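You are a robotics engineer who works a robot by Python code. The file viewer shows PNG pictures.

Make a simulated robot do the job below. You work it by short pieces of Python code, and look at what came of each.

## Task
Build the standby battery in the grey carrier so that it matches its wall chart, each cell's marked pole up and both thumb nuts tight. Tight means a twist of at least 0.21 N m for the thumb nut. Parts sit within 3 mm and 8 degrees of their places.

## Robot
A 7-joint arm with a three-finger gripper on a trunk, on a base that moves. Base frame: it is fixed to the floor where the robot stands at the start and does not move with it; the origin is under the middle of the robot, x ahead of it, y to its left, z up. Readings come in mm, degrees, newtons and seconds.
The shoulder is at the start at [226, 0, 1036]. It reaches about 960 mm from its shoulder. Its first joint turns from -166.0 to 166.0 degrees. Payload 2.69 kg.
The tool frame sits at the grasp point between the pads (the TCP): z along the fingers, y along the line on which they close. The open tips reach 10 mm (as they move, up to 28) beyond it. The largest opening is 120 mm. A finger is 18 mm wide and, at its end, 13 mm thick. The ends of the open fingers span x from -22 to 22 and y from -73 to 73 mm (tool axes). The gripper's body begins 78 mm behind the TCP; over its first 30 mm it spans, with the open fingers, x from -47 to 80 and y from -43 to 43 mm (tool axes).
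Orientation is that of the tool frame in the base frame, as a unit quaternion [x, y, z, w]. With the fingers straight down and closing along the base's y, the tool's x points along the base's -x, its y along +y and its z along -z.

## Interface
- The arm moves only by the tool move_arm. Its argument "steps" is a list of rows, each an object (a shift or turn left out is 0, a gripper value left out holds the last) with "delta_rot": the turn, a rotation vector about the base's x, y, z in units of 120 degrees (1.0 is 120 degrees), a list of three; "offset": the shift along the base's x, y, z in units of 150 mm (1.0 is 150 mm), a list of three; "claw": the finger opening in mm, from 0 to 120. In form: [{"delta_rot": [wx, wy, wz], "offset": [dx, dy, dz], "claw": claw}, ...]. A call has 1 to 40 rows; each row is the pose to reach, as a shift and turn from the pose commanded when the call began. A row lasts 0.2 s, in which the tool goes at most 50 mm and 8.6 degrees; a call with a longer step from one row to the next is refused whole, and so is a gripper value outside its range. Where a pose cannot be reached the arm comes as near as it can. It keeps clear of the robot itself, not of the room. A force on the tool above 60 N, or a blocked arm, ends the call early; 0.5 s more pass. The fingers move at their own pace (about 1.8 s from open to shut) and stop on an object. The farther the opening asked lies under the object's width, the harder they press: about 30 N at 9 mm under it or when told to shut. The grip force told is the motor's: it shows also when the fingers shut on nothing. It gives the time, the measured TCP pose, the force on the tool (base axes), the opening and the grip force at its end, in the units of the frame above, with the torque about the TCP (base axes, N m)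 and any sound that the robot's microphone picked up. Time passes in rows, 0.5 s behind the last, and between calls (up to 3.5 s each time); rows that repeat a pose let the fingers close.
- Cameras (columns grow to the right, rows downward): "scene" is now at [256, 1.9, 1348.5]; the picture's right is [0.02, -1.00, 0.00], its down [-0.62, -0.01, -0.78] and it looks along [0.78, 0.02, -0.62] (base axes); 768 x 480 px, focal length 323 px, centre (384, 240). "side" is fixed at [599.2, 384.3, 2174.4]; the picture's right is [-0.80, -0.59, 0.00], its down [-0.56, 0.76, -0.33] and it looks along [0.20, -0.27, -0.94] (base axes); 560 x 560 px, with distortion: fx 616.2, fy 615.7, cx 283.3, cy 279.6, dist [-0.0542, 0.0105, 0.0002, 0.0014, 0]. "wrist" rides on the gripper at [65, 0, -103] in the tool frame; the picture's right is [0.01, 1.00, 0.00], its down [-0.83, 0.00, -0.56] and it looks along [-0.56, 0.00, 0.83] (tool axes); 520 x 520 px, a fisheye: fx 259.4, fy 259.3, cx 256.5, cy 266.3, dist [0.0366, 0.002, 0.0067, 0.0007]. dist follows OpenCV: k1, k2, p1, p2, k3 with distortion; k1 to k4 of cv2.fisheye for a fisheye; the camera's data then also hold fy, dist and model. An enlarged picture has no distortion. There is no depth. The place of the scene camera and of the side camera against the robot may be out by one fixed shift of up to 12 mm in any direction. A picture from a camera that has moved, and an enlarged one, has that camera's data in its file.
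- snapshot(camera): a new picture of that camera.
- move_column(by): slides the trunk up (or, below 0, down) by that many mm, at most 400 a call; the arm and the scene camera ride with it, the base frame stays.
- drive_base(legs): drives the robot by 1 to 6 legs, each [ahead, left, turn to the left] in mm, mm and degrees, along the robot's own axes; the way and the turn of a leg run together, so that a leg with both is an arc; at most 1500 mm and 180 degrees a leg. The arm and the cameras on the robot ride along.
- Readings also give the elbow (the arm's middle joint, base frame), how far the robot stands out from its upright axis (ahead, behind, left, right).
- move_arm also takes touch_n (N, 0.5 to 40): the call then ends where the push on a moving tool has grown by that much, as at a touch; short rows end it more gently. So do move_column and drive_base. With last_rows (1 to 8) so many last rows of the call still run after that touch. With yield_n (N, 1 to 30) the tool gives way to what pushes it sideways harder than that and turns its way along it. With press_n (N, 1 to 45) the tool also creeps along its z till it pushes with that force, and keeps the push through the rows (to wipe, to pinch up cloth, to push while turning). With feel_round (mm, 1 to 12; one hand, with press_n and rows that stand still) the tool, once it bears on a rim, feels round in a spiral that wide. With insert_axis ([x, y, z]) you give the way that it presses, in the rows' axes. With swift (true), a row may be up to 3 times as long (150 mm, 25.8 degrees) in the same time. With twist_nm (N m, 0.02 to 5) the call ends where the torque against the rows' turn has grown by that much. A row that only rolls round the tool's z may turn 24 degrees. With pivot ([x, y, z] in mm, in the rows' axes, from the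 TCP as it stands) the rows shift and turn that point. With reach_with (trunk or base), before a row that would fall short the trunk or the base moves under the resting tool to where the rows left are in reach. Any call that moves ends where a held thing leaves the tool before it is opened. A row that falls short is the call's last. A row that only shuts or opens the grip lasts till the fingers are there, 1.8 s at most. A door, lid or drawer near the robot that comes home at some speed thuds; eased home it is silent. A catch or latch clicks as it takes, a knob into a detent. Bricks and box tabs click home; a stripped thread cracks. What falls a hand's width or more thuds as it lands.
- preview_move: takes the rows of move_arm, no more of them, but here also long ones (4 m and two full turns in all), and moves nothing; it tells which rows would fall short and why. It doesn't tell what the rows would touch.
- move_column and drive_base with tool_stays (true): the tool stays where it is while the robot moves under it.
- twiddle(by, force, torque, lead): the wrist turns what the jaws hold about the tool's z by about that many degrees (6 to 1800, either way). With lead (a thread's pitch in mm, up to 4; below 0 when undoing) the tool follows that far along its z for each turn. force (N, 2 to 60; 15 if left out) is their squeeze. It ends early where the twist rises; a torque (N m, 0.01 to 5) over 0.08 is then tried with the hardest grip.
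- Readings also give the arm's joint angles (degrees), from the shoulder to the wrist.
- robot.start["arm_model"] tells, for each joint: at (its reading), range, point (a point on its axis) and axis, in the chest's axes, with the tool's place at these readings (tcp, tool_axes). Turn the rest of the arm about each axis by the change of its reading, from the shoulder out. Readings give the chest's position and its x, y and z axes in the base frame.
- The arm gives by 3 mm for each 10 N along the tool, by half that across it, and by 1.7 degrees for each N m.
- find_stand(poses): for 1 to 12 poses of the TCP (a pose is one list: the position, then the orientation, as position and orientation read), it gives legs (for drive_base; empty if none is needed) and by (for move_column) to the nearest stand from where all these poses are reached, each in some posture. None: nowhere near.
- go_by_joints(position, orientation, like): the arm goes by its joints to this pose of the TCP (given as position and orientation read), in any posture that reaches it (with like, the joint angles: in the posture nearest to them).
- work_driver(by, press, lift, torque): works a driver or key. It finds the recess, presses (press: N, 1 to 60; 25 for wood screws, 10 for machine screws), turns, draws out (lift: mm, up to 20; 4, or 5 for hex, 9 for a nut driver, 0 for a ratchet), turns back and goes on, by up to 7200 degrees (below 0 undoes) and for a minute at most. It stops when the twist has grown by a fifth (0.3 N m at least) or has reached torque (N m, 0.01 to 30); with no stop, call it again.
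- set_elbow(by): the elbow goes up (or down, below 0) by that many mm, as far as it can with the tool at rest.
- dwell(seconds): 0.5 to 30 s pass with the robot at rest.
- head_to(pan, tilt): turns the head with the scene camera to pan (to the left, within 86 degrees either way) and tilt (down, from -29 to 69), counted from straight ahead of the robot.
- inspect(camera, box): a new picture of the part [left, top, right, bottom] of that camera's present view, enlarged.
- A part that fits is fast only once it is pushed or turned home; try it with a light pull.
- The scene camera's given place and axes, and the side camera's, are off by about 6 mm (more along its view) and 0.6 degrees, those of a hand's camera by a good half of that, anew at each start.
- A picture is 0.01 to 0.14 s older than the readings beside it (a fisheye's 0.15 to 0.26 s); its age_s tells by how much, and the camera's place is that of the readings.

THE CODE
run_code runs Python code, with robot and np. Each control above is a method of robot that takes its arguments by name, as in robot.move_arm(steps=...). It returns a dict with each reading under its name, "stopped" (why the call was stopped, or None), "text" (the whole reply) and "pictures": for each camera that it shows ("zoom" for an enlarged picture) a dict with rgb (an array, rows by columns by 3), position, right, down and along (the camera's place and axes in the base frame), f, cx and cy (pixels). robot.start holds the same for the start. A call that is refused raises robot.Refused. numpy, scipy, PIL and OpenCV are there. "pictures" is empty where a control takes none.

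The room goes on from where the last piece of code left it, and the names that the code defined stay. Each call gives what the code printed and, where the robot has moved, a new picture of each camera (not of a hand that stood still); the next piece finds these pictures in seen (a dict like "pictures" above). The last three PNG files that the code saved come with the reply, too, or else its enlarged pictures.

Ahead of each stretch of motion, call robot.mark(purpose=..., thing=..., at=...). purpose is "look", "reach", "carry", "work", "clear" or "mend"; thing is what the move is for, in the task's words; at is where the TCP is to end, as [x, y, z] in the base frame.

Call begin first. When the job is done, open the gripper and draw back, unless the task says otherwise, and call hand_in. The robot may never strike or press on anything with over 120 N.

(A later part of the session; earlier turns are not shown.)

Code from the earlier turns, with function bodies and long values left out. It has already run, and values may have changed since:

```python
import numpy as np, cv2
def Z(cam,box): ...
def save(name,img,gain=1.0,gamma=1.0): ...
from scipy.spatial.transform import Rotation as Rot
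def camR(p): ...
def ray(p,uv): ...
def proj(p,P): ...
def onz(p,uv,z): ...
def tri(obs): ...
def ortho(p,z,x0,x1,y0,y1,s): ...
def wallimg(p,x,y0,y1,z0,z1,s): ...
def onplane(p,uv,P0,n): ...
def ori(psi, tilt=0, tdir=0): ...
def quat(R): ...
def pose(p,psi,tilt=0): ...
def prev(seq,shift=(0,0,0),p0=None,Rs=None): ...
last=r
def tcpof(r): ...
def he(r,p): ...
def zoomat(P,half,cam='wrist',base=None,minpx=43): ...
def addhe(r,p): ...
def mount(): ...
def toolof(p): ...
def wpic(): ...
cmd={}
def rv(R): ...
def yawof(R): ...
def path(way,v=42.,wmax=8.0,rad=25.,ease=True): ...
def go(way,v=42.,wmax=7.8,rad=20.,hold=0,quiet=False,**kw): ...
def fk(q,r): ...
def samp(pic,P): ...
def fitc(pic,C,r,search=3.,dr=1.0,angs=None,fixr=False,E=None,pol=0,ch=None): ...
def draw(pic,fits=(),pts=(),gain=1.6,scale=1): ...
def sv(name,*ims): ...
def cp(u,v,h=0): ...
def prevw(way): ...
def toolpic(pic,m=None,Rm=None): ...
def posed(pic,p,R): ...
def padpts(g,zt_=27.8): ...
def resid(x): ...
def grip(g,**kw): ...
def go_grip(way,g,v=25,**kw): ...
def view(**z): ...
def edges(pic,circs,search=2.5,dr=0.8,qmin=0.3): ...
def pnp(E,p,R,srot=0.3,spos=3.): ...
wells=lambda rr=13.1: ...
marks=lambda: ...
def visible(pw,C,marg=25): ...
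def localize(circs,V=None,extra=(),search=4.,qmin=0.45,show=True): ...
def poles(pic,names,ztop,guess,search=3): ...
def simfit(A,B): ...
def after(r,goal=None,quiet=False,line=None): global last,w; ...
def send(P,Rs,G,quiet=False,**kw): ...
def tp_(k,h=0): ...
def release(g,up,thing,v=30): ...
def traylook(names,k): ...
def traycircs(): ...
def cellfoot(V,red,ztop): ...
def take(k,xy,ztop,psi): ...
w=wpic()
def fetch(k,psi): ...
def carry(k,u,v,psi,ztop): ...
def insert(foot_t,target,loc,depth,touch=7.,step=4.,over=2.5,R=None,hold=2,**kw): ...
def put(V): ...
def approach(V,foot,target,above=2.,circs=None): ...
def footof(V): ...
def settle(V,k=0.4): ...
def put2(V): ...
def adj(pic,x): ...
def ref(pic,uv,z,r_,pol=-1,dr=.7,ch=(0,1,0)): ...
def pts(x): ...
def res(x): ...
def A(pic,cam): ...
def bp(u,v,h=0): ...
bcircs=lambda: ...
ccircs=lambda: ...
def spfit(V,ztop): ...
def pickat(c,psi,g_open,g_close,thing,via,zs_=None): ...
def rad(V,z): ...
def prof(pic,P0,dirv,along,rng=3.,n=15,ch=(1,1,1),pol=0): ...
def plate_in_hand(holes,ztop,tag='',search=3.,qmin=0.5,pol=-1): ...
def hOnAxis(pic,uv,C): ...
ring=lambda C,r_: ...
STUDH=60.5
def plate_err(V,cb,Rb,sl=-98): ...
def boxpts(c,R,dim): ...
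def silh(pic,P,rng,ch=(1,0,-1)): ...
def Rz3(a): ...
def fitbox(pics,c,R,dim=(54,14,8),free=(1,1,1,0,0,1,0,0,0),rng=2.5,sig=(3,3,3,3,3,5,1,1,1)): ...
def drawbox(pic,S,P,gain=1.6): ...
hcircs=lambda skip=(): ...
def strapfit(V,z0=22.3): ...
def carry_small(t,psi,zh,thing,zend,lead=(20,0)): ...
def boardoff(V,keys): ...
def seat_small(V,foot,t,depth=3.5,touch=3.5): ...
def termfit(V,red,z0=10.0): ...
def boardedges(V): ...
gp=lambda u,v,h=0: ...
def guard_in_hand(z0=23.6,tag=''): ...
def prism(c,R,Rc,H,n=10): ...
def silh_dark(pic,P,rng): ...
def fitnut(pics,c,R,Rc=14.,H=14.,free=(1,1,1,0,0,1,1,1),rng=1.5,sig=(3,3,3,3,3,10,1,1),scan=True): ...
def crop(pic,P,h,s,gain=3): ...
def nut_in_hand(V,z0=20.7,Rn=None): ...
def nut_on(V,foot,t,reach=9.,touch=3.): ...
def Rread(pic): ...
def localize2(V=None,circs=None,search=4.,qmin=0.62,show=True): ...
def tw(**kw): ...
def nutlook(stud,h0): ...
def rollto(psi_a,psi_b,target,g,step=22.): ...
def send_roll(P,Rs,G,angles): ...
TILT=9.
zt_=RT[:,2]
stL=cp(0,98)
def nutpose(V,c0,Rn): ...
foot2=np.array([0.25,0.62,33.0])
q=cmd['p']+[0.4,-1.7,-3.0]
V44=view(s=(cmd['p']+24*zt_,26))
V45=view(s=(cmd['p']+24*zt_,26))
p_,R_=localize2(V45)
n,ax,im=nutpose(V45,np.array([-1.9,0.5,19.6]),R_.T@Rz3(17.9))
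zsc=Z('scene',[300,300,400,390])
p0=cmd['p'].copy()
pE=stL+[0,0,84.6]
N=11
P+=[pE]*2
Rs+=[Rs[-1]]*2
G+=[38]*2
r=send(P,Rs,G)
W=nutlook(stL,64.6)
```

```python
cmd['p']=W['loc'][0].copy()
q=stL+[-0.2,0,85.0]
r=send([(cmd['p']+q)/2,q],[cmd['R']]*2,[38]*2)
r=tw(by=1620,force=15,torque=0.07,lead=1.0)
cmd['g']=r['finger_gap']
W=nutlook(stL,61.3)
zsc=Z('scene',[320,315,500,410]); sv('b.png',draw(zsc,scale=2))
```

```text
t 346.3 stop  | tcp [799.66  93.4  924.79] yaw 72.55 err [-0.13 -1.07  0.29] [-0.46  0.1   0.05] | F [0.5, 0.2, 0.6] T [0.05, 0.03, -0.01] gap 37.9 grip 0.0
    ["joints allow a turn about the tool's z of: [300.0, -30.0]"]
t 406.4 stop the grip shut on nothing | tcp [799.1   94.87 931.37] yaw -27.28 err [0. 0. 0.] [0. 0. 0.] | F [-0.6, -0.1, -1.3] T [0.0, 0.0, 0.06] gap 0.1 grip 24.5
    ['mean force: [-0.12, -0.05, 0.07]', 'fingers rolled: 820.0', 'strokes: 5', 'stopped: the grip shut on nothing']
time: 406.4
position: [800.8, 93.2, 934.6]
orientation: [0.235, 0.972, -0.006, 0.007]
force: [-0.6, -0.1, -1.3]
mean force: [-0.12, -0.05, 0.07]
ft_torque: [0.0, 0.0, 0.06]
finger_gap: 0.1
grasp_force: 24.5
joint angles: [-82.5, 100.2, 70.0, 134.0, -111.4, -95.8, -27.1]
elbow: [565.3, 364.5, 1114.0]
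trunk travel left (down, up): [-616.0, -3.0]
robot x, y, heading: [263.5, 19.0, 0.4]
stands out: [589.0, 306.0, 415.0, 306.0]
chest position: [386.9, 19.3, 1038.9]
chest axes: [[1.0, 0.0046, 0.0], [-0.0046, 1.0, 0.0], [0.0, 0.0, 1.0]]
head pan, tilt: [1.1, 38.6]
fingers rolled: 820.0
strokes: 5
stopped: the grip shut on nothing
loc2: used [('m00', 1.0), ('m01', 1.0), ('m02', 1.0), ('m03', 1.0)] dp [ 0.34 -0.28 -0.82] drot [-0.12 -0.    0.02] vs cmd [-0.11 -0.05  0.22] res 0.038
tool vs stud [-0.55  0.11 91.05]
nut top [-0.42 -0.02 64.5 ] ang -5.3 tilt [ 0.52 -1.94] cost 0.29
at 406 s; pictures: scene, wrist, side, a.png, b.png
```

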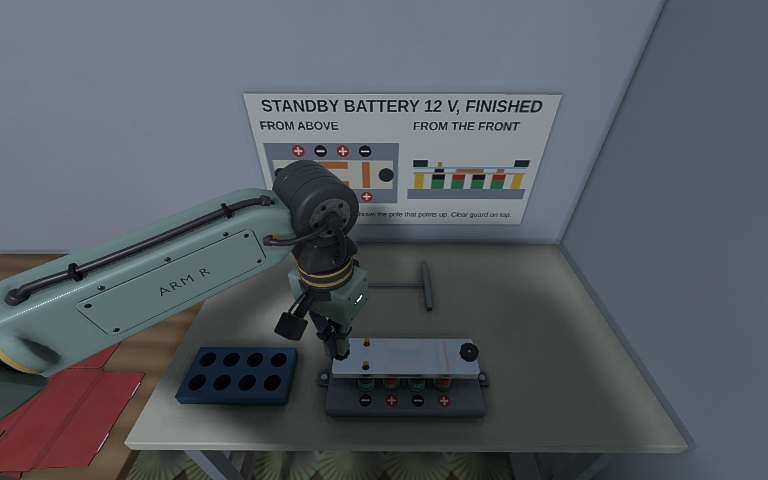

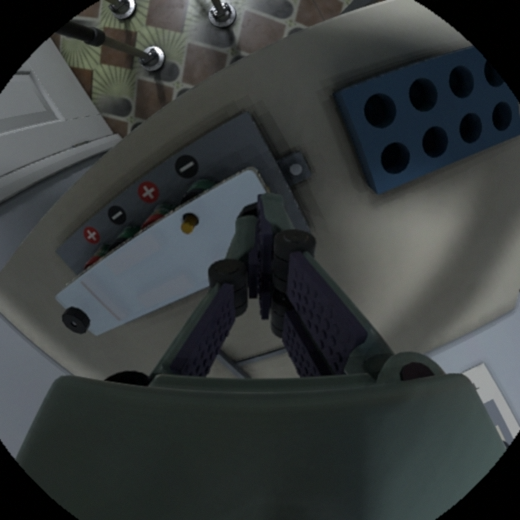

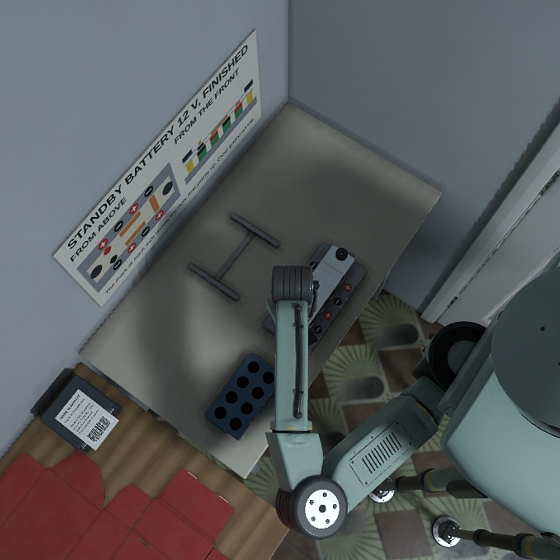

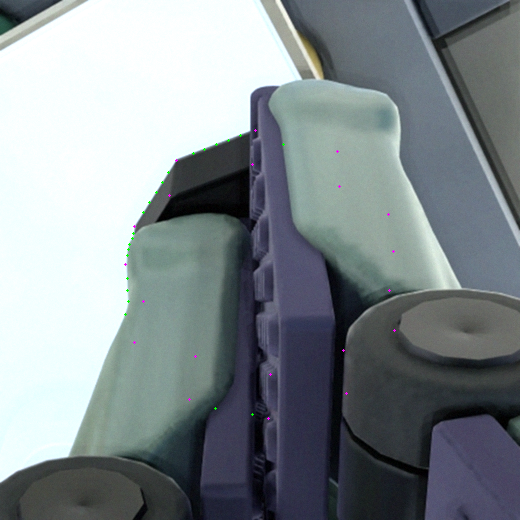

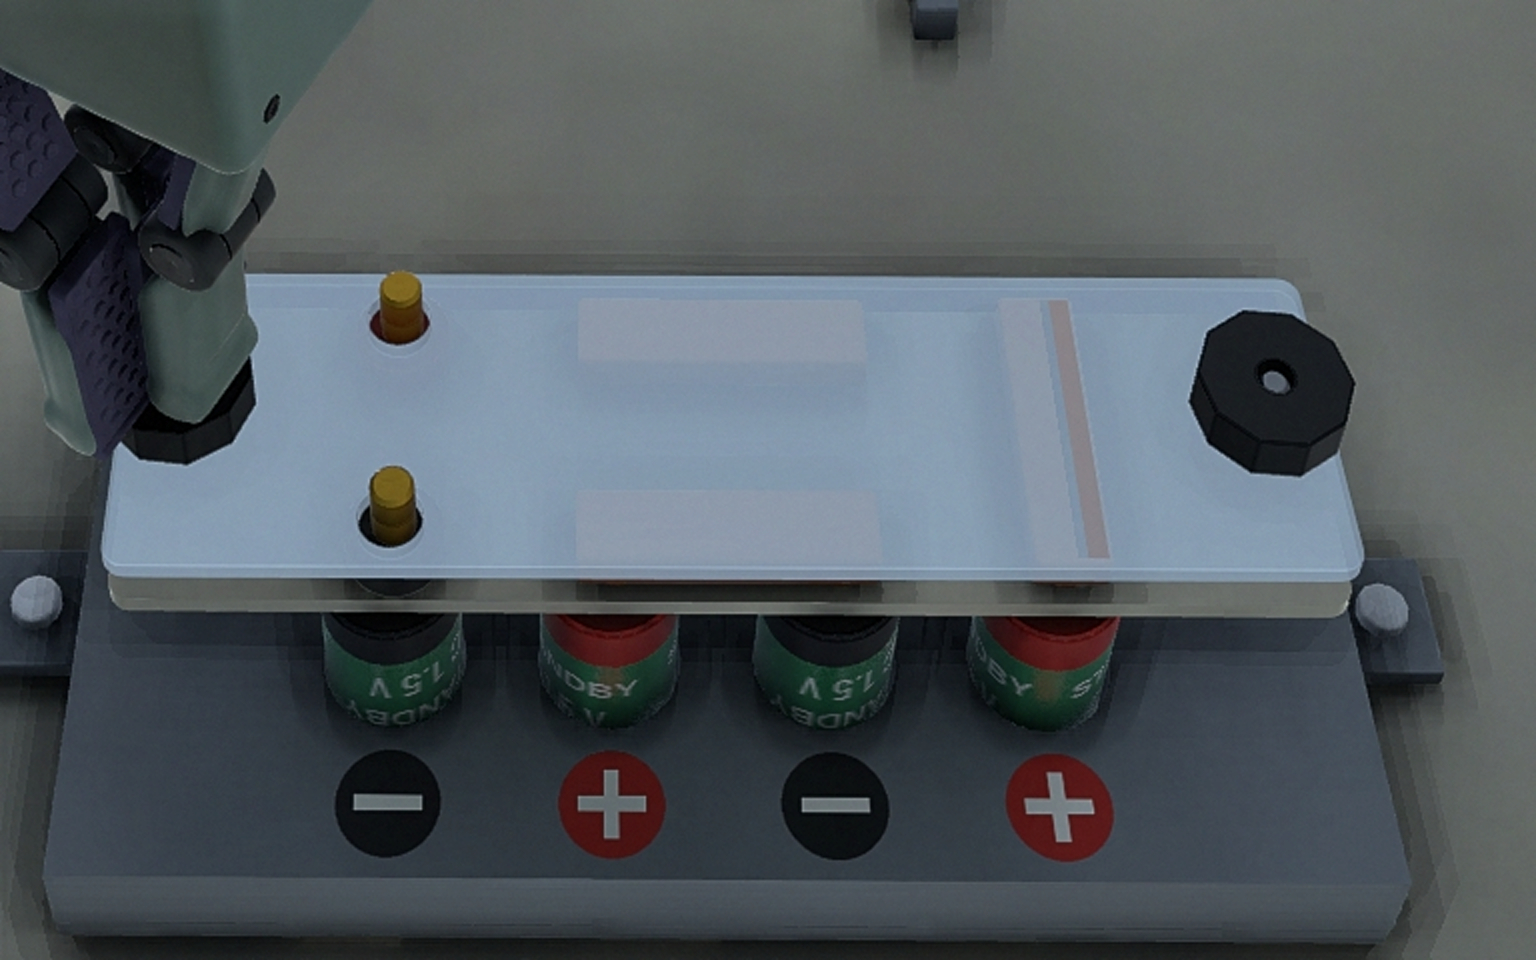

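```python
cmd['p']=W['loc'][0].copy(); cmd['R']=ori(yawof(cmd['R'])); cmd['g']=0.
robot.mark(purpose='mend',thing='thumb nut',at=[float(stL[0]),float(stL[1]),924.])
q=stL+[0,0,95.0]; psi0=yawof(cmd['R'])
n=5; P=[q,q]+[q]*n+[q]*2; Rs=[cmd['R']]*2+[ori(psi0+(72.5-psi0)*(i+1)/n) for i in range(n)]+[ori(72.5)]*2; G=[0,38]+[38]*(n+2)
r=send(P,Rs,G)
W=nutlook(stL,63.5)
```

```text
t 408.9 stop  | tcp [800.13  95.99 935.42] yaw 72.69 err [0.14 1.52 0.92] [ 0.79 -0.79  0.19] | F [0.6, 0.0, -0.8] T [0.0, -0.01, 0.0] gap 38.2 grip 0.2
    ['mean force: [0.03, -0.19, 0.42]', "joints allow a turn about the tool's z of: [300.0, -30.0]"]
loc2: used [('m00', 1.0), ('m01', 1.0)] dp [-0.56  1.43  0.52] drot [ 0.    0.   -0.82] vs cmd [ 0.98 -0.85 -0.43] res 0.046
tool vs stud [-0.56  1.43 95.52]
nut top [-0.23  0.1  62.78] ang -5.5 tilt [ 0.24 -0.72] cost 0.13
at 409 s; pictures: scene, wrist, side, a.png
```

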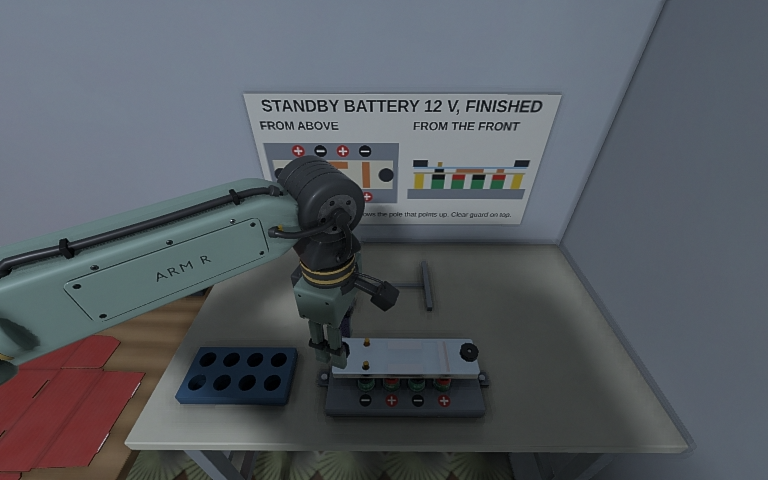

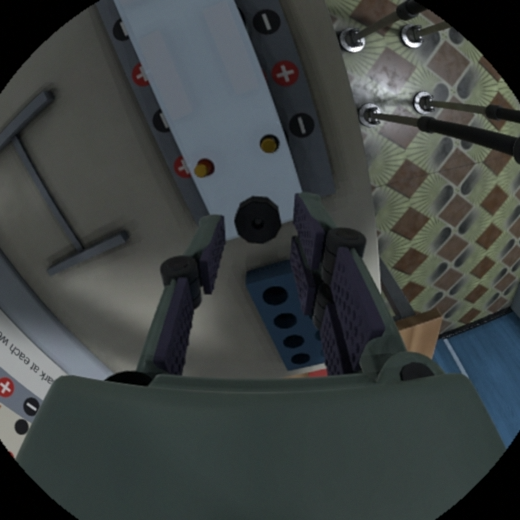

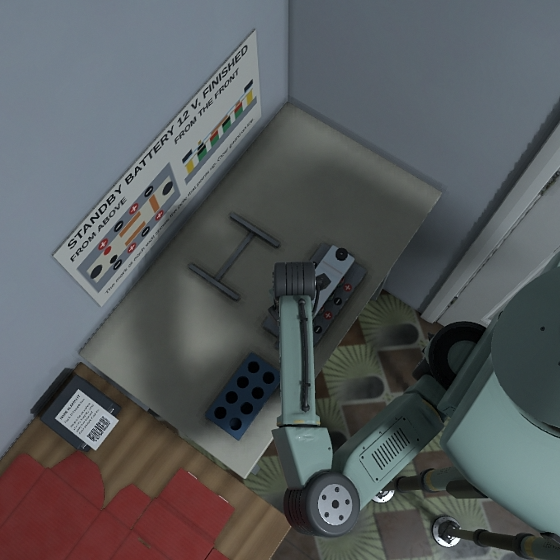

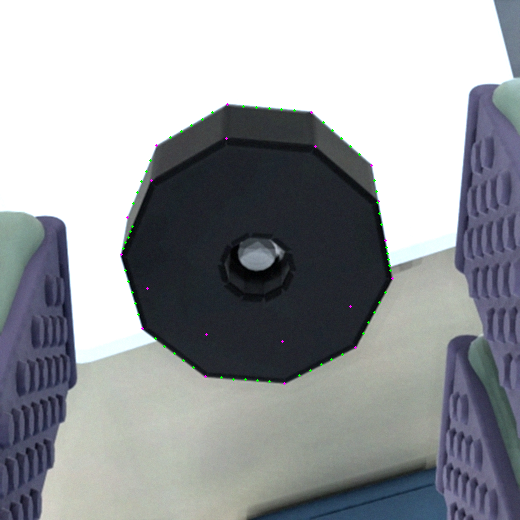

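```python
cmd['R']=Rot.from_rotvec(np.radians([-0.05,0.05,-0.2])).as_matrix()@Rread(w); cmd['p']=W['loc'][0]+[0.2,-0.7,-0.3]
robot.mark(purpose='work',thing='thumb nut',at=[float(stL[0]),float(stL[1]),921.])
r=go([(stL+[0,0,83.3],84.3,38)],v=8,hold=2)
W=nutlook(stL,62.8)
def turn(dpsi,g,step=8.,twist=None,dz=0.,hold=1):
    n=int(np.ceil(abs(dpsi)/step)); p=cmd['p'].copy(); Ra=cmd['R'].copy(); psi_a=yawof(Ra)
    rows=[{'offset':[0,0,dz*(i+1)/n/150],'delta_rot':[0,0,dpsi*(i+1)/n/120],'claw':float(g)} for i in range(n)]
    rows+=[rows[-1]]*hold
    r=robot.move_arm(steps=rows,**({'twist_nm':twist} if twist else {}))
    after(r,(p+[0,0,dz],Rz3(dpsi)@Ra,g))
    if r['stopped']:
        got=(yawof(cmd['R'])-psi_a+180-dpsi/2)%360-180+dpsi/2
        cmd['p']=p+[0,0,dz*got/dpsi]; cmd['R']=Rz3(got)@Ra; print('   turned %.1f'%got,'|',r['stopped'])
    return r
```

```text
t 410.1 stop  | tcp [800.61  94.51 923.46] yaw 84.38 err [0.62 0.03 0.66] [-0.16 -0.05  0.08] | F [0.0, 0.1, -0.4] T [0.0, 0.0, 0.01] gap 38.2 grip 0.1
    ['mean force: [0.07, -0.16, -0.09]', "joints allow a turn about the tool's z of: [310.0, -20.0]"]
loc2: used [('m00', 0.93), ('m01', 0.96), ('m02', 0.92), ('m10', 0.71), ('m11', 0.7), ('m12', 0.69)] dp [-0.12 -0.09  1.09] drot [-0.   -0.01 -0.15] vs cmd [ 0.04 -0.08  0.13] res 0.050
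tool vs stud [-0.12 -0.09 84.39]
nut top [ 0.01  0.04 63.34] ang -5.2 tilt [ 0.27 -0.05] cost 0.03
at 410 s; pictures: scene, wrist, side, a.png
```

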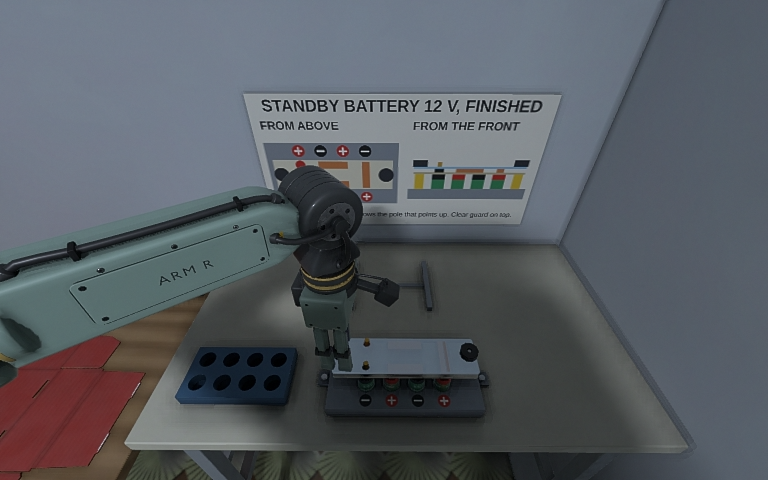

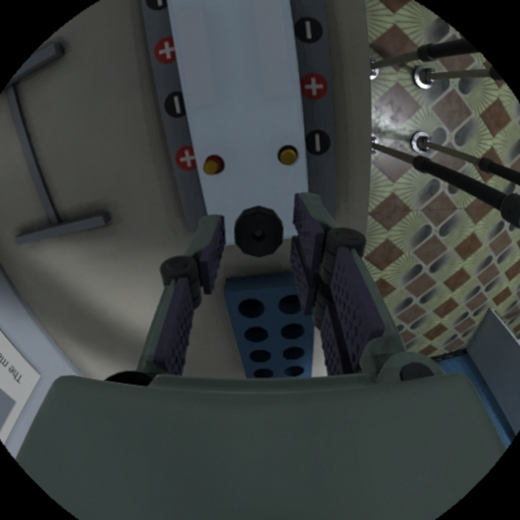

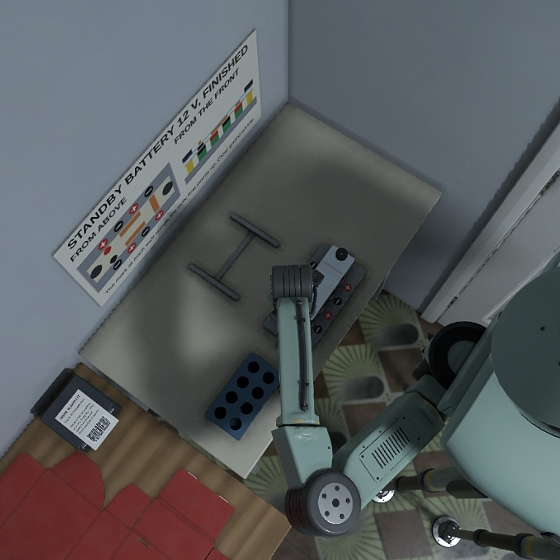

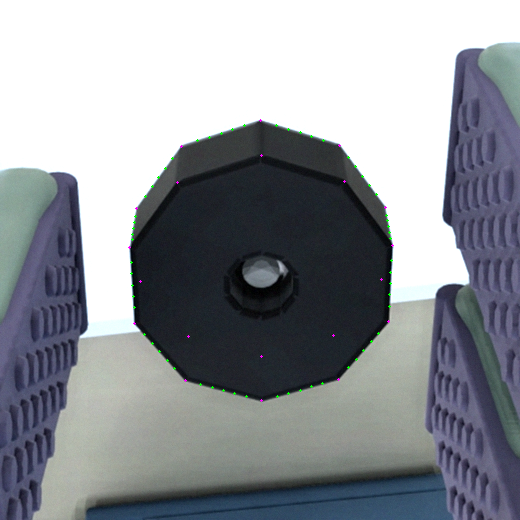

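```python
def rewind(dpsi,g=35.):
    n=int(np.ceil(abs(dpsi)/22)); p=cmd['p'].copy(); Ra=cmd['R'].copy()
    rows=[{'claw':g}]+[{'delta_rot':[0,0,dpsi*(i+1)/n/120],'claw':g} for i in range(n)]
    rows+=[rows[-1]]
    r=robot.move_arm(steps=rows); return after(r,(p,Rz3(dpsi)@Ra,g))
def stroke(d=-180,g=20,twist=0.1,step=8.):
    grip(g,quiet=True); return turn(d,g,step,twist,dz=d/360)
r=stroke()
if not r['stopped']:
    rewind(180); r=stroke()
print(last['joint angles'],last['elbow'])
W=nutlook(stL,62.0)
zsc=Z('scene',[320,315,500,410]); sv('b.png',draw(zsc,scale=2))
```

```text
t 416.3 stop  | tcp [799.11  94.37 923.36] yaw -96.21 err [-0.88 -0.1   1.06] [ 0.27  0.27 -0.51] | F [-3.1, 1.1, -1.0] T [0.02, 0.04, 0.01] gap 26.3 grip 16.9
    ["joints allow a turn about the tool's z of: [130.0, -90.0]"]
t 418.9 stop  | tcp [800.89  93.85 922.31] yaw 84.24 err [ 0.9  -0.63  0.01] [-0.16  0.06 -0.06] | F [-0.6, -0.2, 0.4] T [-0.02, -0.02, 0.02] gap 34.2 grip 0.1
    ["joints allow a turn about the tool's z of: [310.0, -20.0]"]
t 424.7 stop  | tcp [800.12  95.   922.34] yaw -95.78 err [0.13 0.53 0.54] [ 0.15  0.36 -0.08] | F [-3.5, 2.4, 0.7] T [0.15, 0.02, 0.0] gap 26.4 grip 18.4
    ["joints allow a turn about the tool's z of: [130.0, -100.0]"]
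[-80.2, 96.6, 70.2, 134.1, -108.8, -99.7, 39.4] [579.2, 367.4, 1091.3]
loc2: used [] dp [0. 0. 0.] drot [0. 0. 0.] vs cmd [0.14 0.45 0.12] res 0.000
tool vs stud [ 0.   0.  82.3]
nut top [-0.07 -0.23 62.57] ang -3.5 tilt [ 0.14 -4.92] cost 0.42
at 425 s; pictures: scene, wrist, side, a.png, b.png
```

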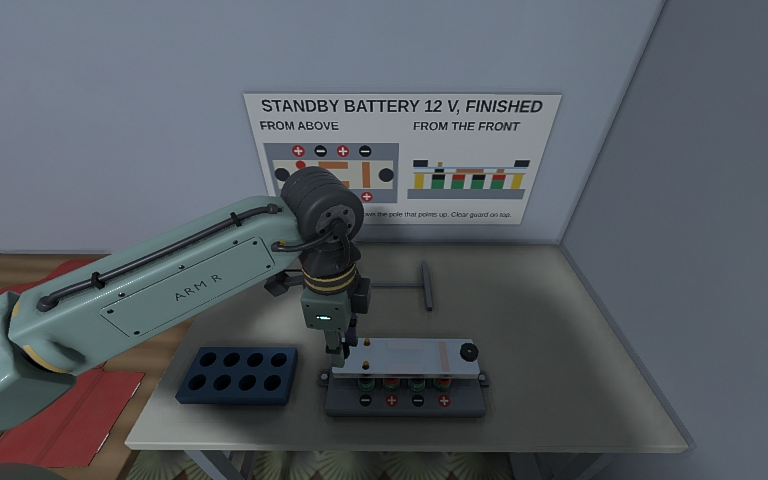

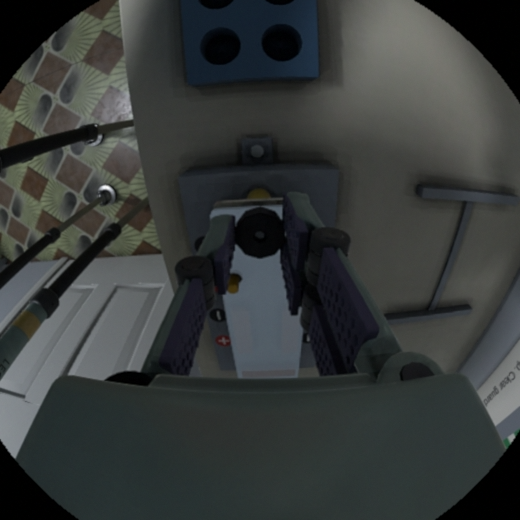

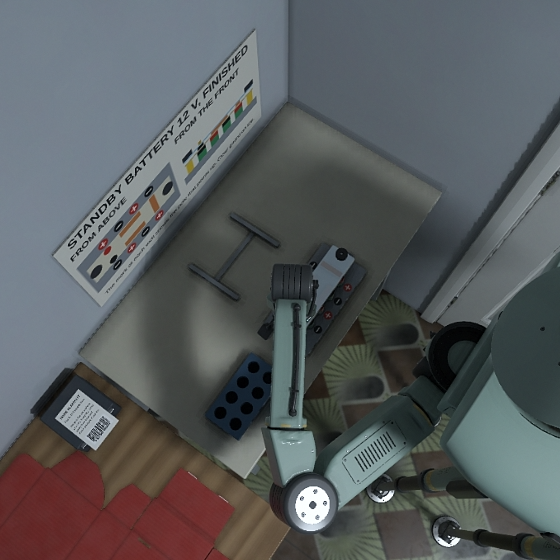

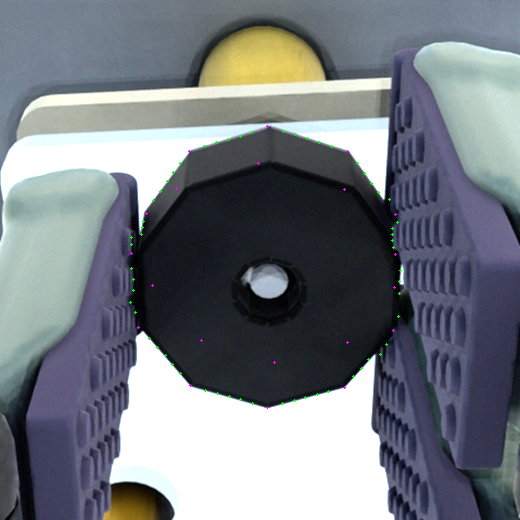

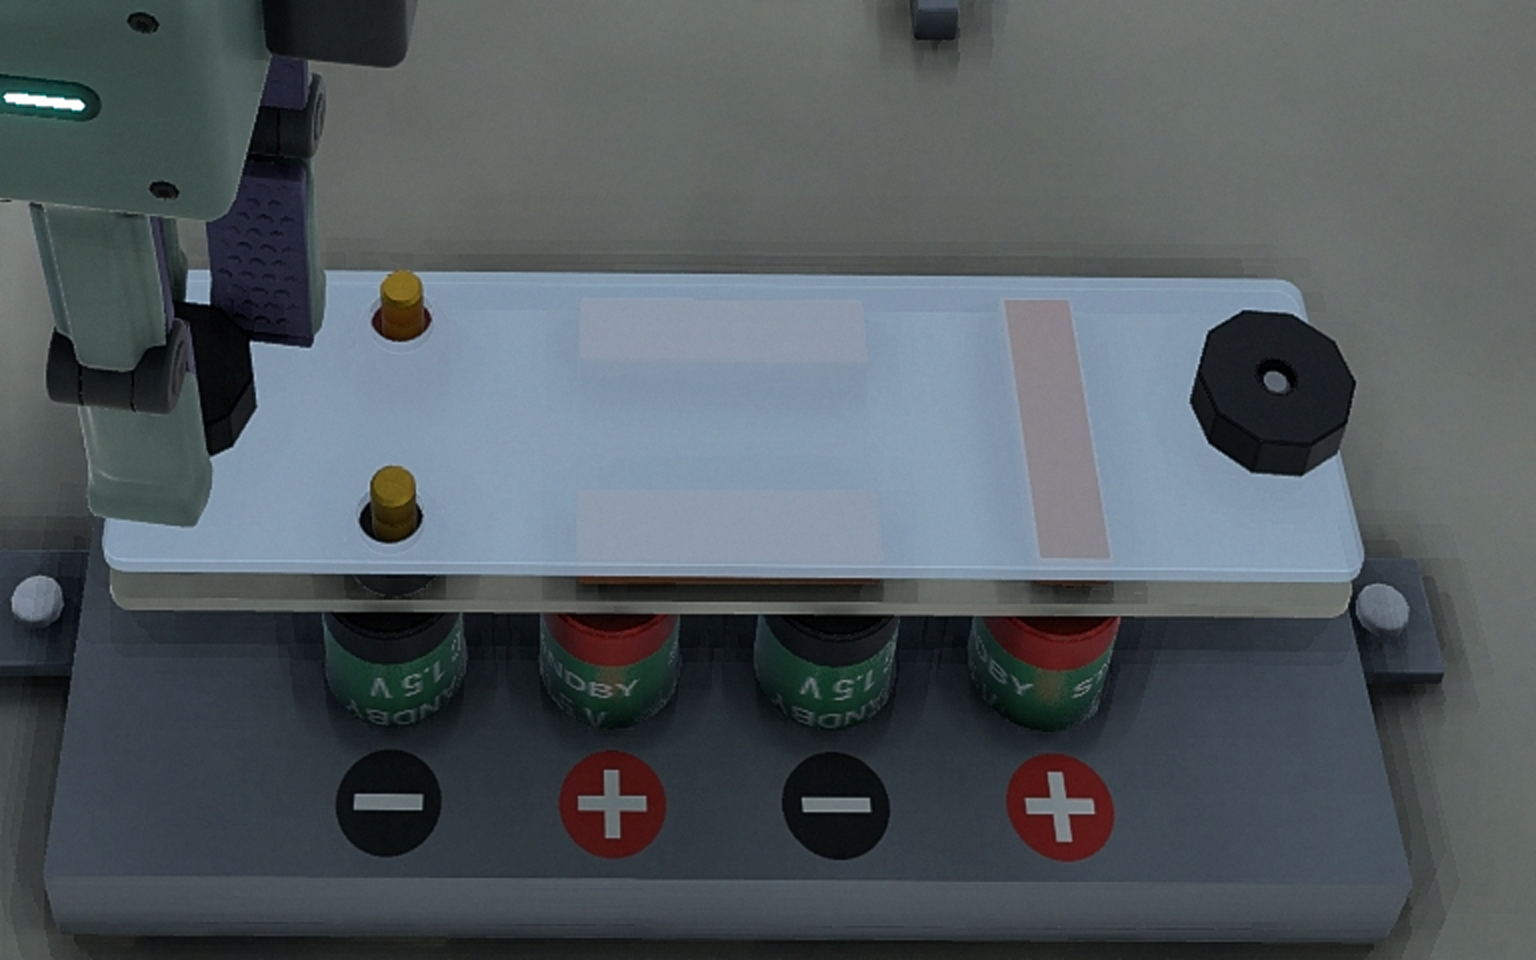

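```python
robot.mark(purpose='work',thing='left thumb nut',at=[float(x) for x in cmd['p']])
r=rewind(180)
r=stroke(d=-180,g=20,twist=0.1)
print(r['text'])
z=Z('scene',[320,315,500,410]); sv('b.png',z['rgb'])
```

```text
t 427.9 stop  | tcp [800.68  93.34 922.44] yaw 84.23 err [ 0.69 -1.13  0.64] [-0.11  0.02 -0.07] | F [0.3, -0.6, -0.6] T [0.02, 0.01, 0.0] gap 34.4 grip 0.0
    ["joints allow a turn about the tool's z of: [310.0, -30.0]"]
t 433.7 stop  | tcp [799.58  94.77 921.65] yaw -95.91 err [-0.41  0.3   0.35] [ 0.4   0.32 -0.21] | F [-3.8, 3.9, 0.0] T [0.05, 0.0, 0.05] gap 26.4 grip 17.5
    ["joints allow a turn about the tool's z of: [130.0, -90.0]"]
time: 433.7
position: [800.7, 92.9, 925.2]
orientation: [0.743, 0.67, 0.001, -0.005]
force: [-3.8, 3.9, 0.0]
ft_torque: [0.05, 0.0, 0.05]
finger_gap: 26.4
grasp_force: 17.5
joint angles: [-81.1, 99.3, 71.1, 134.1, -109.9, -97.3, 40.4]
elbow: [573.9, 366.3, 1104.7]
joints allow a turn about the tool's z of: [130.0, -90.0]
trunk travel left (down, up): [-616.0, -2.0]
robot x, y, heading: [263.1, 23.7, 0.1]
stands out: [592.0, 306.0, 414.0, 306.0]
chest position: [387.1, 22.0, 1036.7]
chest axes: [[1.0, 0.0046, 0.0002], [-0.0046, 1.0, -0.0003], [-0.0002, 0.0003, 1.0]]
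head pan, tilt: [1.1, 38.6]
at 434 s; pictures: scene, wrist, side, b.png
```

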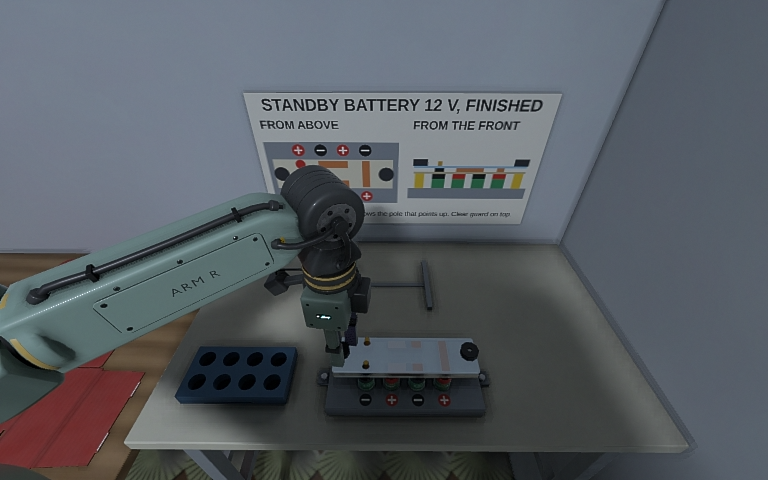

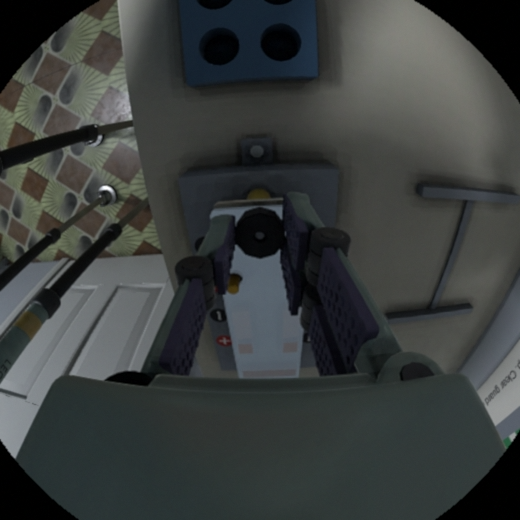

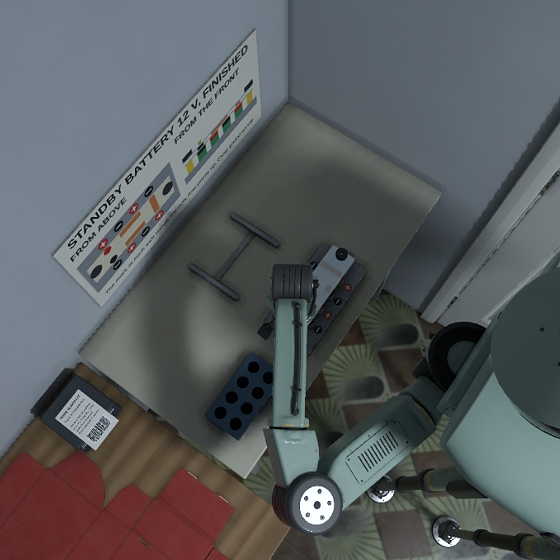

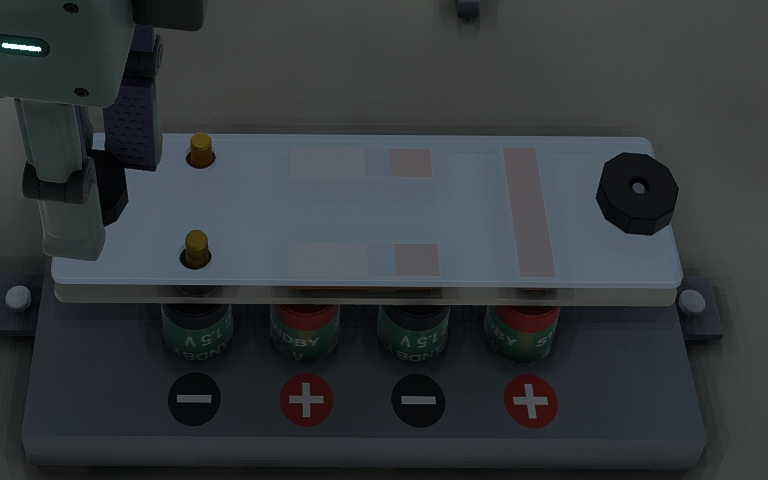

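```python
r=rewind(180)
grip(17,quiet=True)
print(last['ft_torque'],last['force'],last['grasp_force'],last['finger_gap'])
r=turn(-180,17,step=5,twist=0.15,dz=-0.5)
print(r['text'])
z=Z('scene',[320,315,500,410]); sv('b.png',z['rgb'])
```

```text
t 437.6 stop  | tcp [801.07  93.89 922.95] yaw 84.18 err [ 1.08 -0.58  1.65] [-0.17  0.06 -0.12] | F [0.1, 0.9, -0.4] T [0.01, 0.01, -0.01] gap 34.6 grip 0.1
    ["joints allow a turn about the tool's z of: [310.0, -30.0]"]
[-0.03, -0.06, 0.03] [2.5, -0.1, 0.1] 26.4 26.5
t 447.0 stop stopped in row 31: the torque grew by the amount asked; the  | tcp [799.85  93.8  921.86] yaw -64.25 err [0. 0. 0.] [0. 0. 0.] | F [-0.4, 1.9, -0.4] T [0.03, 0.04, -0.1] gap 26.5 grip 26.0
    ["joints allow a turn about the tool's z of: [170.0, -90.0]"]
   turned -148.5 | stopped in row 31: the torque grew by the amount asked; the commanded pose is now the measured one
time: 447.0
position: [801.3, 92.3, 925.9]
orientation: [0.531, 0.848, 0.002, -0.003]
force: [-0.4, 1.9, -0.4]
ft_torque: [0.03, 0.04, -0.1]
finger_gap: 26.5
grasp_force: 26.0
joint angles: [-80.6, 98.0, 70.4, 134.2, -109.5, -98.6, 8.2]
elbow: [574.9, 369.2, 1099.4]
joints allow a turn about the tool's z of: [170.0, -90.0]
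trunk travel left (down, up): [-615.0, -2.0]
robot x, y, heading: [263.1, 23.7, 0.1]
stands out: [591.0, 306.0, 413.0, 306.0]
chest position: [387.0, 20.1, 1035.1]
chest axes: [[1.0, 0.0045, 0.0001], [-0.0045, 1.0, -0.0001], [-0.0001, 0.0001, 1.0]]
head pan, tilt: [1.1, 38.6]
stopped in row 31: the torque grew by the amount asked; the commanded pose is now the measured one
at 447 s; pictures: scene, wrist, side, b.png
```

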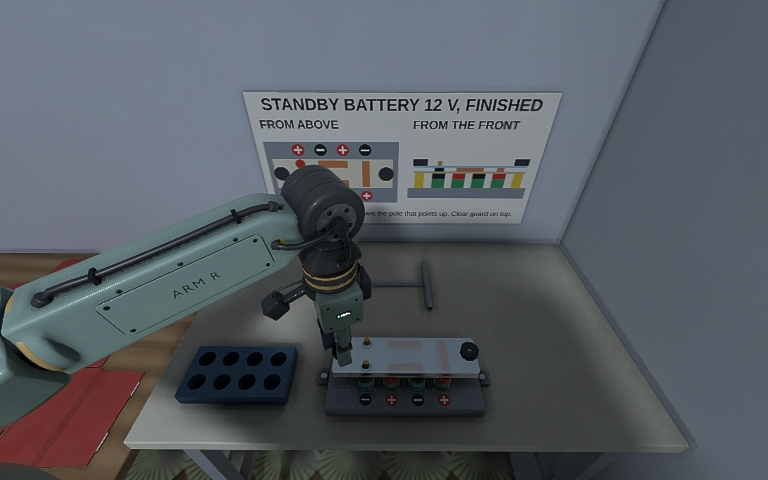

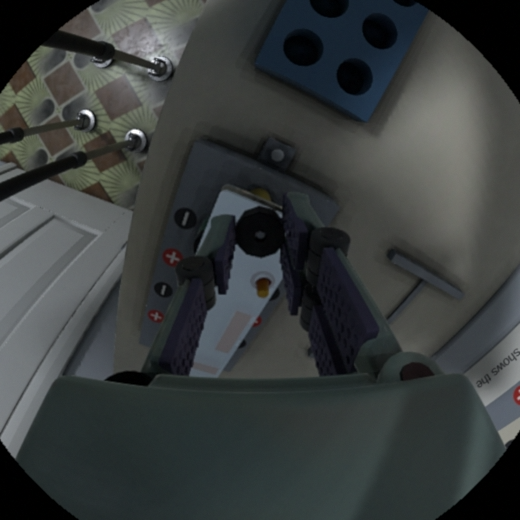

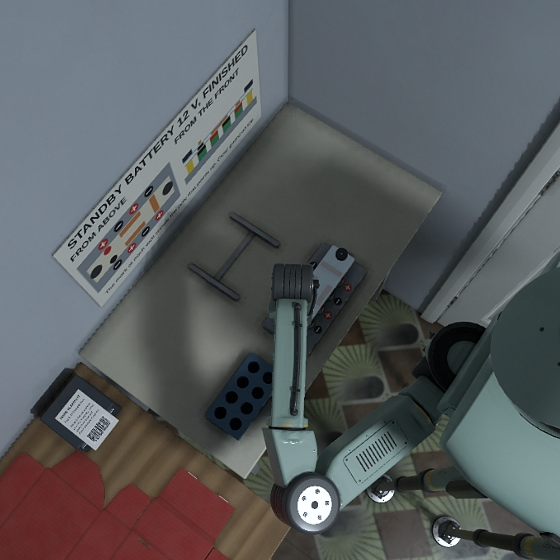

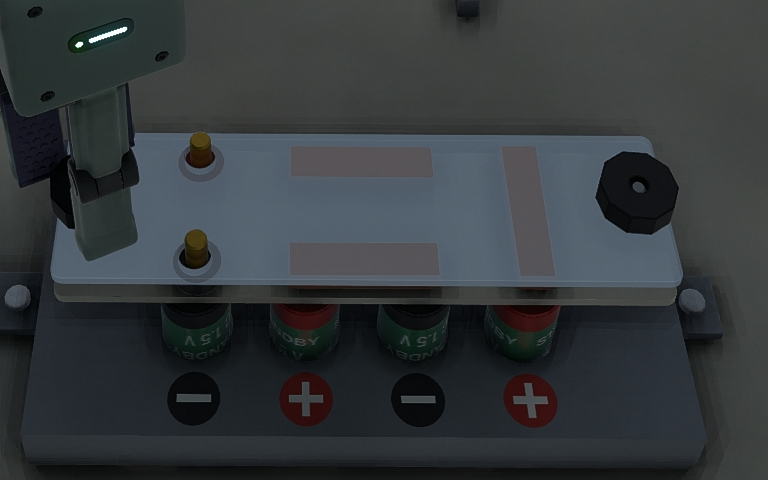

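```python
def creep(target=0.28,g=15,step=2.,maxturn=34):
    tot=0; log=[]
    while tot<maxturn:
        p=cmd['p'].copy(); Ra=cmd['R'].copy()
        rows=[{'delta_rot':[0,0,-step/120],'claw':float(g)}]*3
        r=robot.move_arm(steps=rows); after(r,(p,Rz3(-step)@Ra,g),quiet=True); tot+=step
        print('turn',tot,'yaw %.2f'%yawof(Rread(w)),'T',r['ft_torque'],'F',r['force'],'gap',r['finger_gap'],r['grasp_force'],r['stopped'],[l for l in r['text'].split('\n') if 'sound' in l or 'crack' in l or 'heard' in l])
        if r['stopped'] or r['ft_torque'][2]>=target: break
    return r
r=creep(0.26,g=15,step=2.5,maxturn=15)
```

```text
turn 2.5 yaw -66.03 T [0.04, -0.03, 0.11] F [0.0, -0.6, -5.7] gap 26.5 26.2 None []
turn 5.0 yaw -68.54 T [0.03, -0.12, 0.15] F [-1.1, 0.4, -6.7] gap 26.5 25.8 None []
turn 7.5 yaw -70.95 T [0.01, -0.01, 0.21] F [-1.1, 0.4, -7.0] gap 26.5 26.2 None []
turn 10.0 yaw -73.49 T [0.0, -0.02, 0.18] F [-1.5, -0.5, -6.8] gap 26.5 26.5 None []
turn 12.5 yaw -75.99 T [0.03, 0.0, 0.19] F [-1.7, 0.6, -5.1] gap 26.5 26.2 None []
turn 15.0 yaw -78.29 T [-0.04, 0.01, 0.21] F [-1.8, -0.6, -6.4] gap 26.5 26.1 None []
at 451 s; pictures: scene, wrist, side
```

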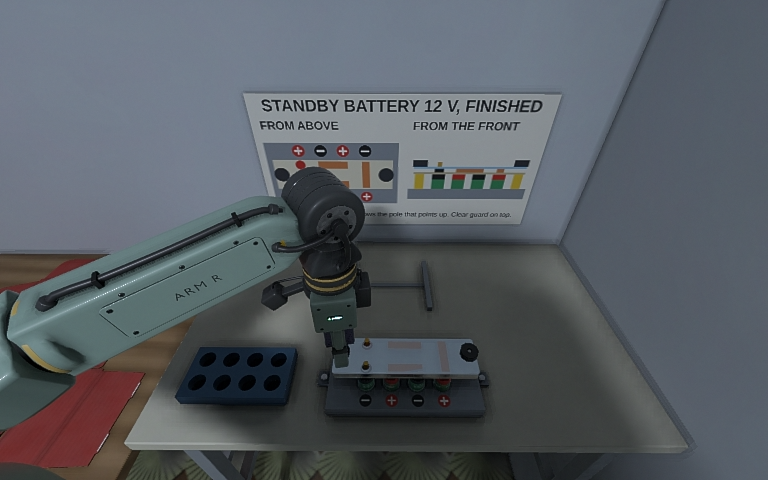

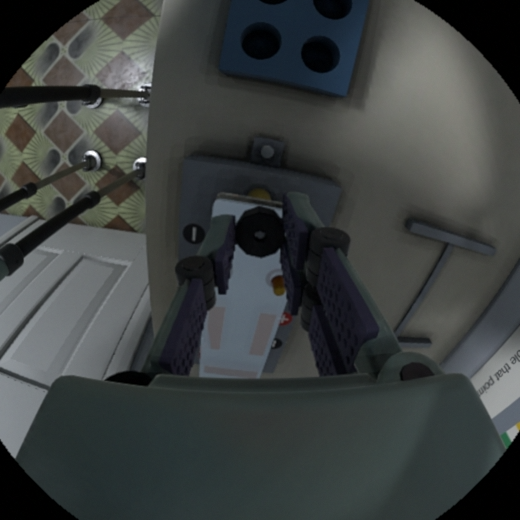

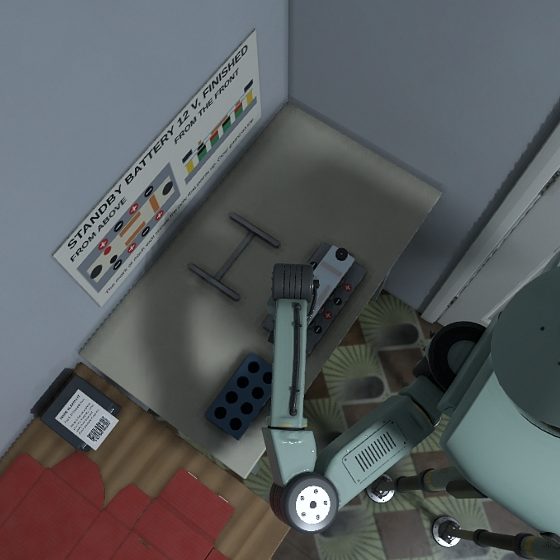

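```python
r=turn(-20,15,step=2.5,twist=0.12,dz=-0.05,hold=6)
r=robot.dwell(seconds=1.0); print(r['ft_torque'],r['force'])
z=Z('wrist',[210,180,310,280]); sv('a.png',z['rgb'])
```

```text
t 455.2 stop  | tcp [799.53  95.49 922.09] yaw -98.98 err [-0.46  1.01  1.25] [ 0.44 -0.2   0.26] | F [2.2, 3.9, -2.7] T [0.09, -0.21, 0.12] gap 26.2 grip 25.5
    ['mean force: [2.1, 3.59, -3.57]', "joints allow a turn about the tool's z of: [130.0, -90.0]"]
[0.12, -0.12, 0.09] [1.9, 3.6, -2.8]
at 456 s; pictures: scene, wrist, side, a.png
```

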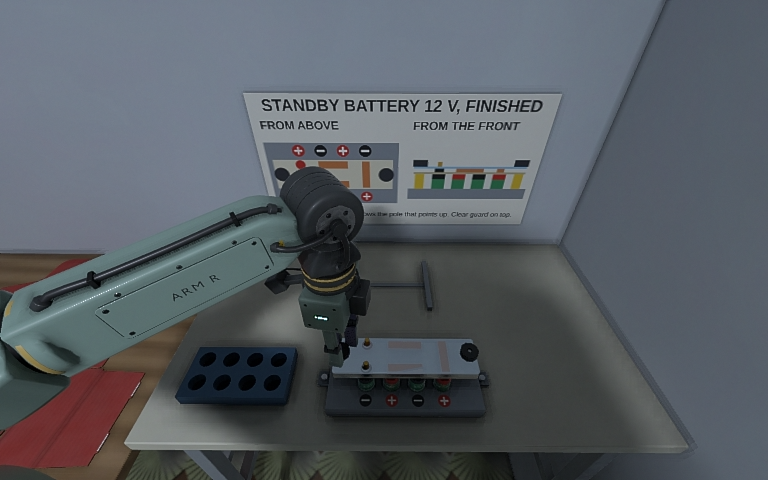

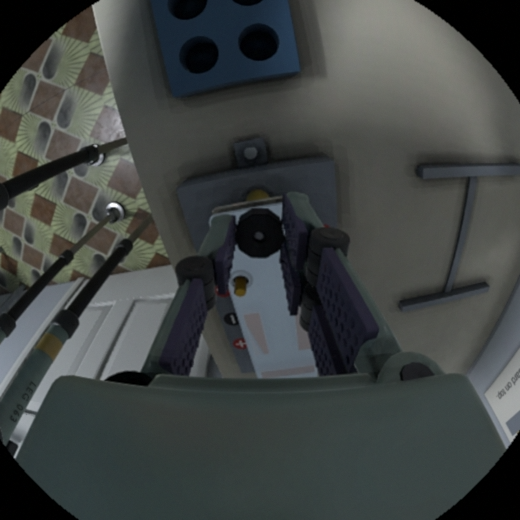

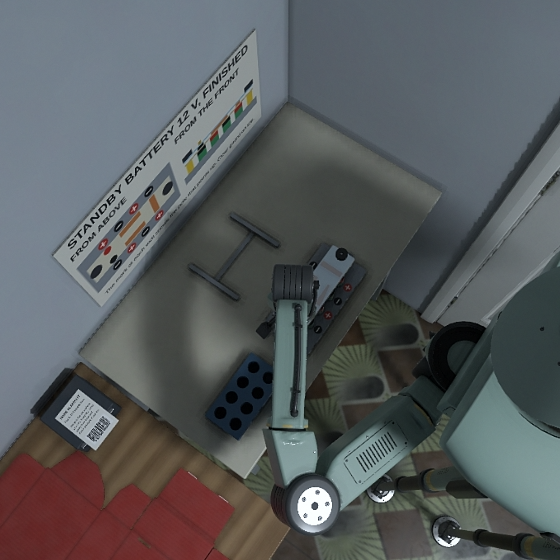

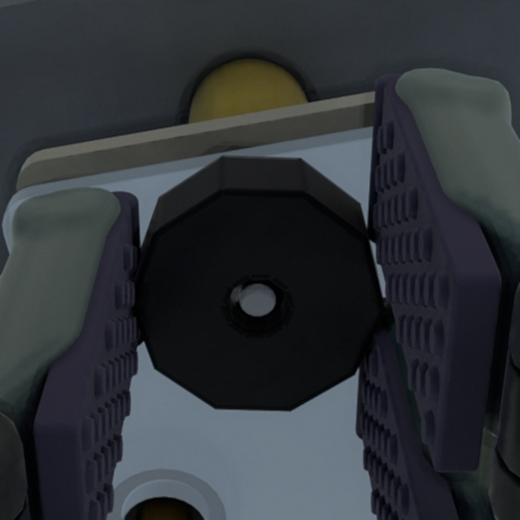

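```python
def nutang(stud,h0=61.0):
    W=view(s=(stud+[0,0,h0-4],24)); R_=Rread(w); q=posed(W['s'],cmd['p'],R_)
    n=fitnut([q],stud+[0,0,h0],np.eye(3),14.0,9.6,free=(1,1,1,1,1,1,0,0),rng=1.5,sig=(1.5,1.5,3,1,1,10,1,1))
    print('nut top',n['c']-stud,'ang %.1f'%n['ang'],'tool yaw %.1f'%yawof(R_),'rel %.1f'%((n['ang']-90-yawof(R_)+18)%36-18),'cost %.2f'%n['cost'])
    sv('a.png',drawbox(q,n['SS'][0],n['P'],gain=3)); return n
n=nutang(stL)
```

```text
nut top [ 0.27 -1.11 60.16] ang 7.3 tool yaw -98.8 rel 16.1 cost 0.27
at 456 s; pictures: a.png
```

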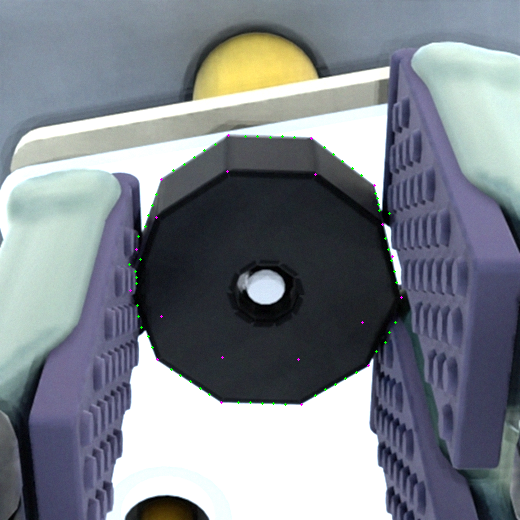

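```python
cmd_p_keep=cmd['p'].copy()
r=rewind(88)
grip(0,quiet=True); print('gripped',last['ft_torque'],last['force'],last['grasp_force'],last['finger_gap'])
r=robot.dwell(seconds=0.5); print(r['ft_torque'])
r=turn(-14,0,step=2,twist=0.3,dz=0,hold=0)
n=nutang(stL)
```

```text
t 459.1 stop  | tcp [798.7   94.47 922.4 ] yaw -11.08 err [-1.29  0.    1.56] [0.21 0.51 0.17] | F [-0.2, -0.7, 0.8] T [0.0, -0.02, -0.01] gap 35.3 grip 0.1
    ["joints allow a turn about the tool's z of: [220.0, -30.0]"]
gripped [0.0, 0.02, -0.03] [-0.3, 0.6, 1.0] 30.5 26.3
[-0.07, 0.01, 0.05]
t 462.9 stop stopped in row 7: the torque grew by the amount asked; the c | tcp [799.46  94.41 922.48] yaw -20.21 err [0. 0. 0.] [0. 0. 0.] | F [-0.9, 0.9, 0.2] T [0.06, -0.02, -0.17] gap 26.3 grip 29.8
    ["joints allow a turn about the tool's z of: [210.0, -40.0]"]
   turned -9.0 | stopped in row 7: the torque grew by the amount asked; the commanded pose is now the measured one
nut top [ 1.33 -0.27 59.79] ang 0.6 tool yaw -20.0 rel 2.6 cost 0.26
at 463 s; pictures: scene, wrist, side, a.png
```

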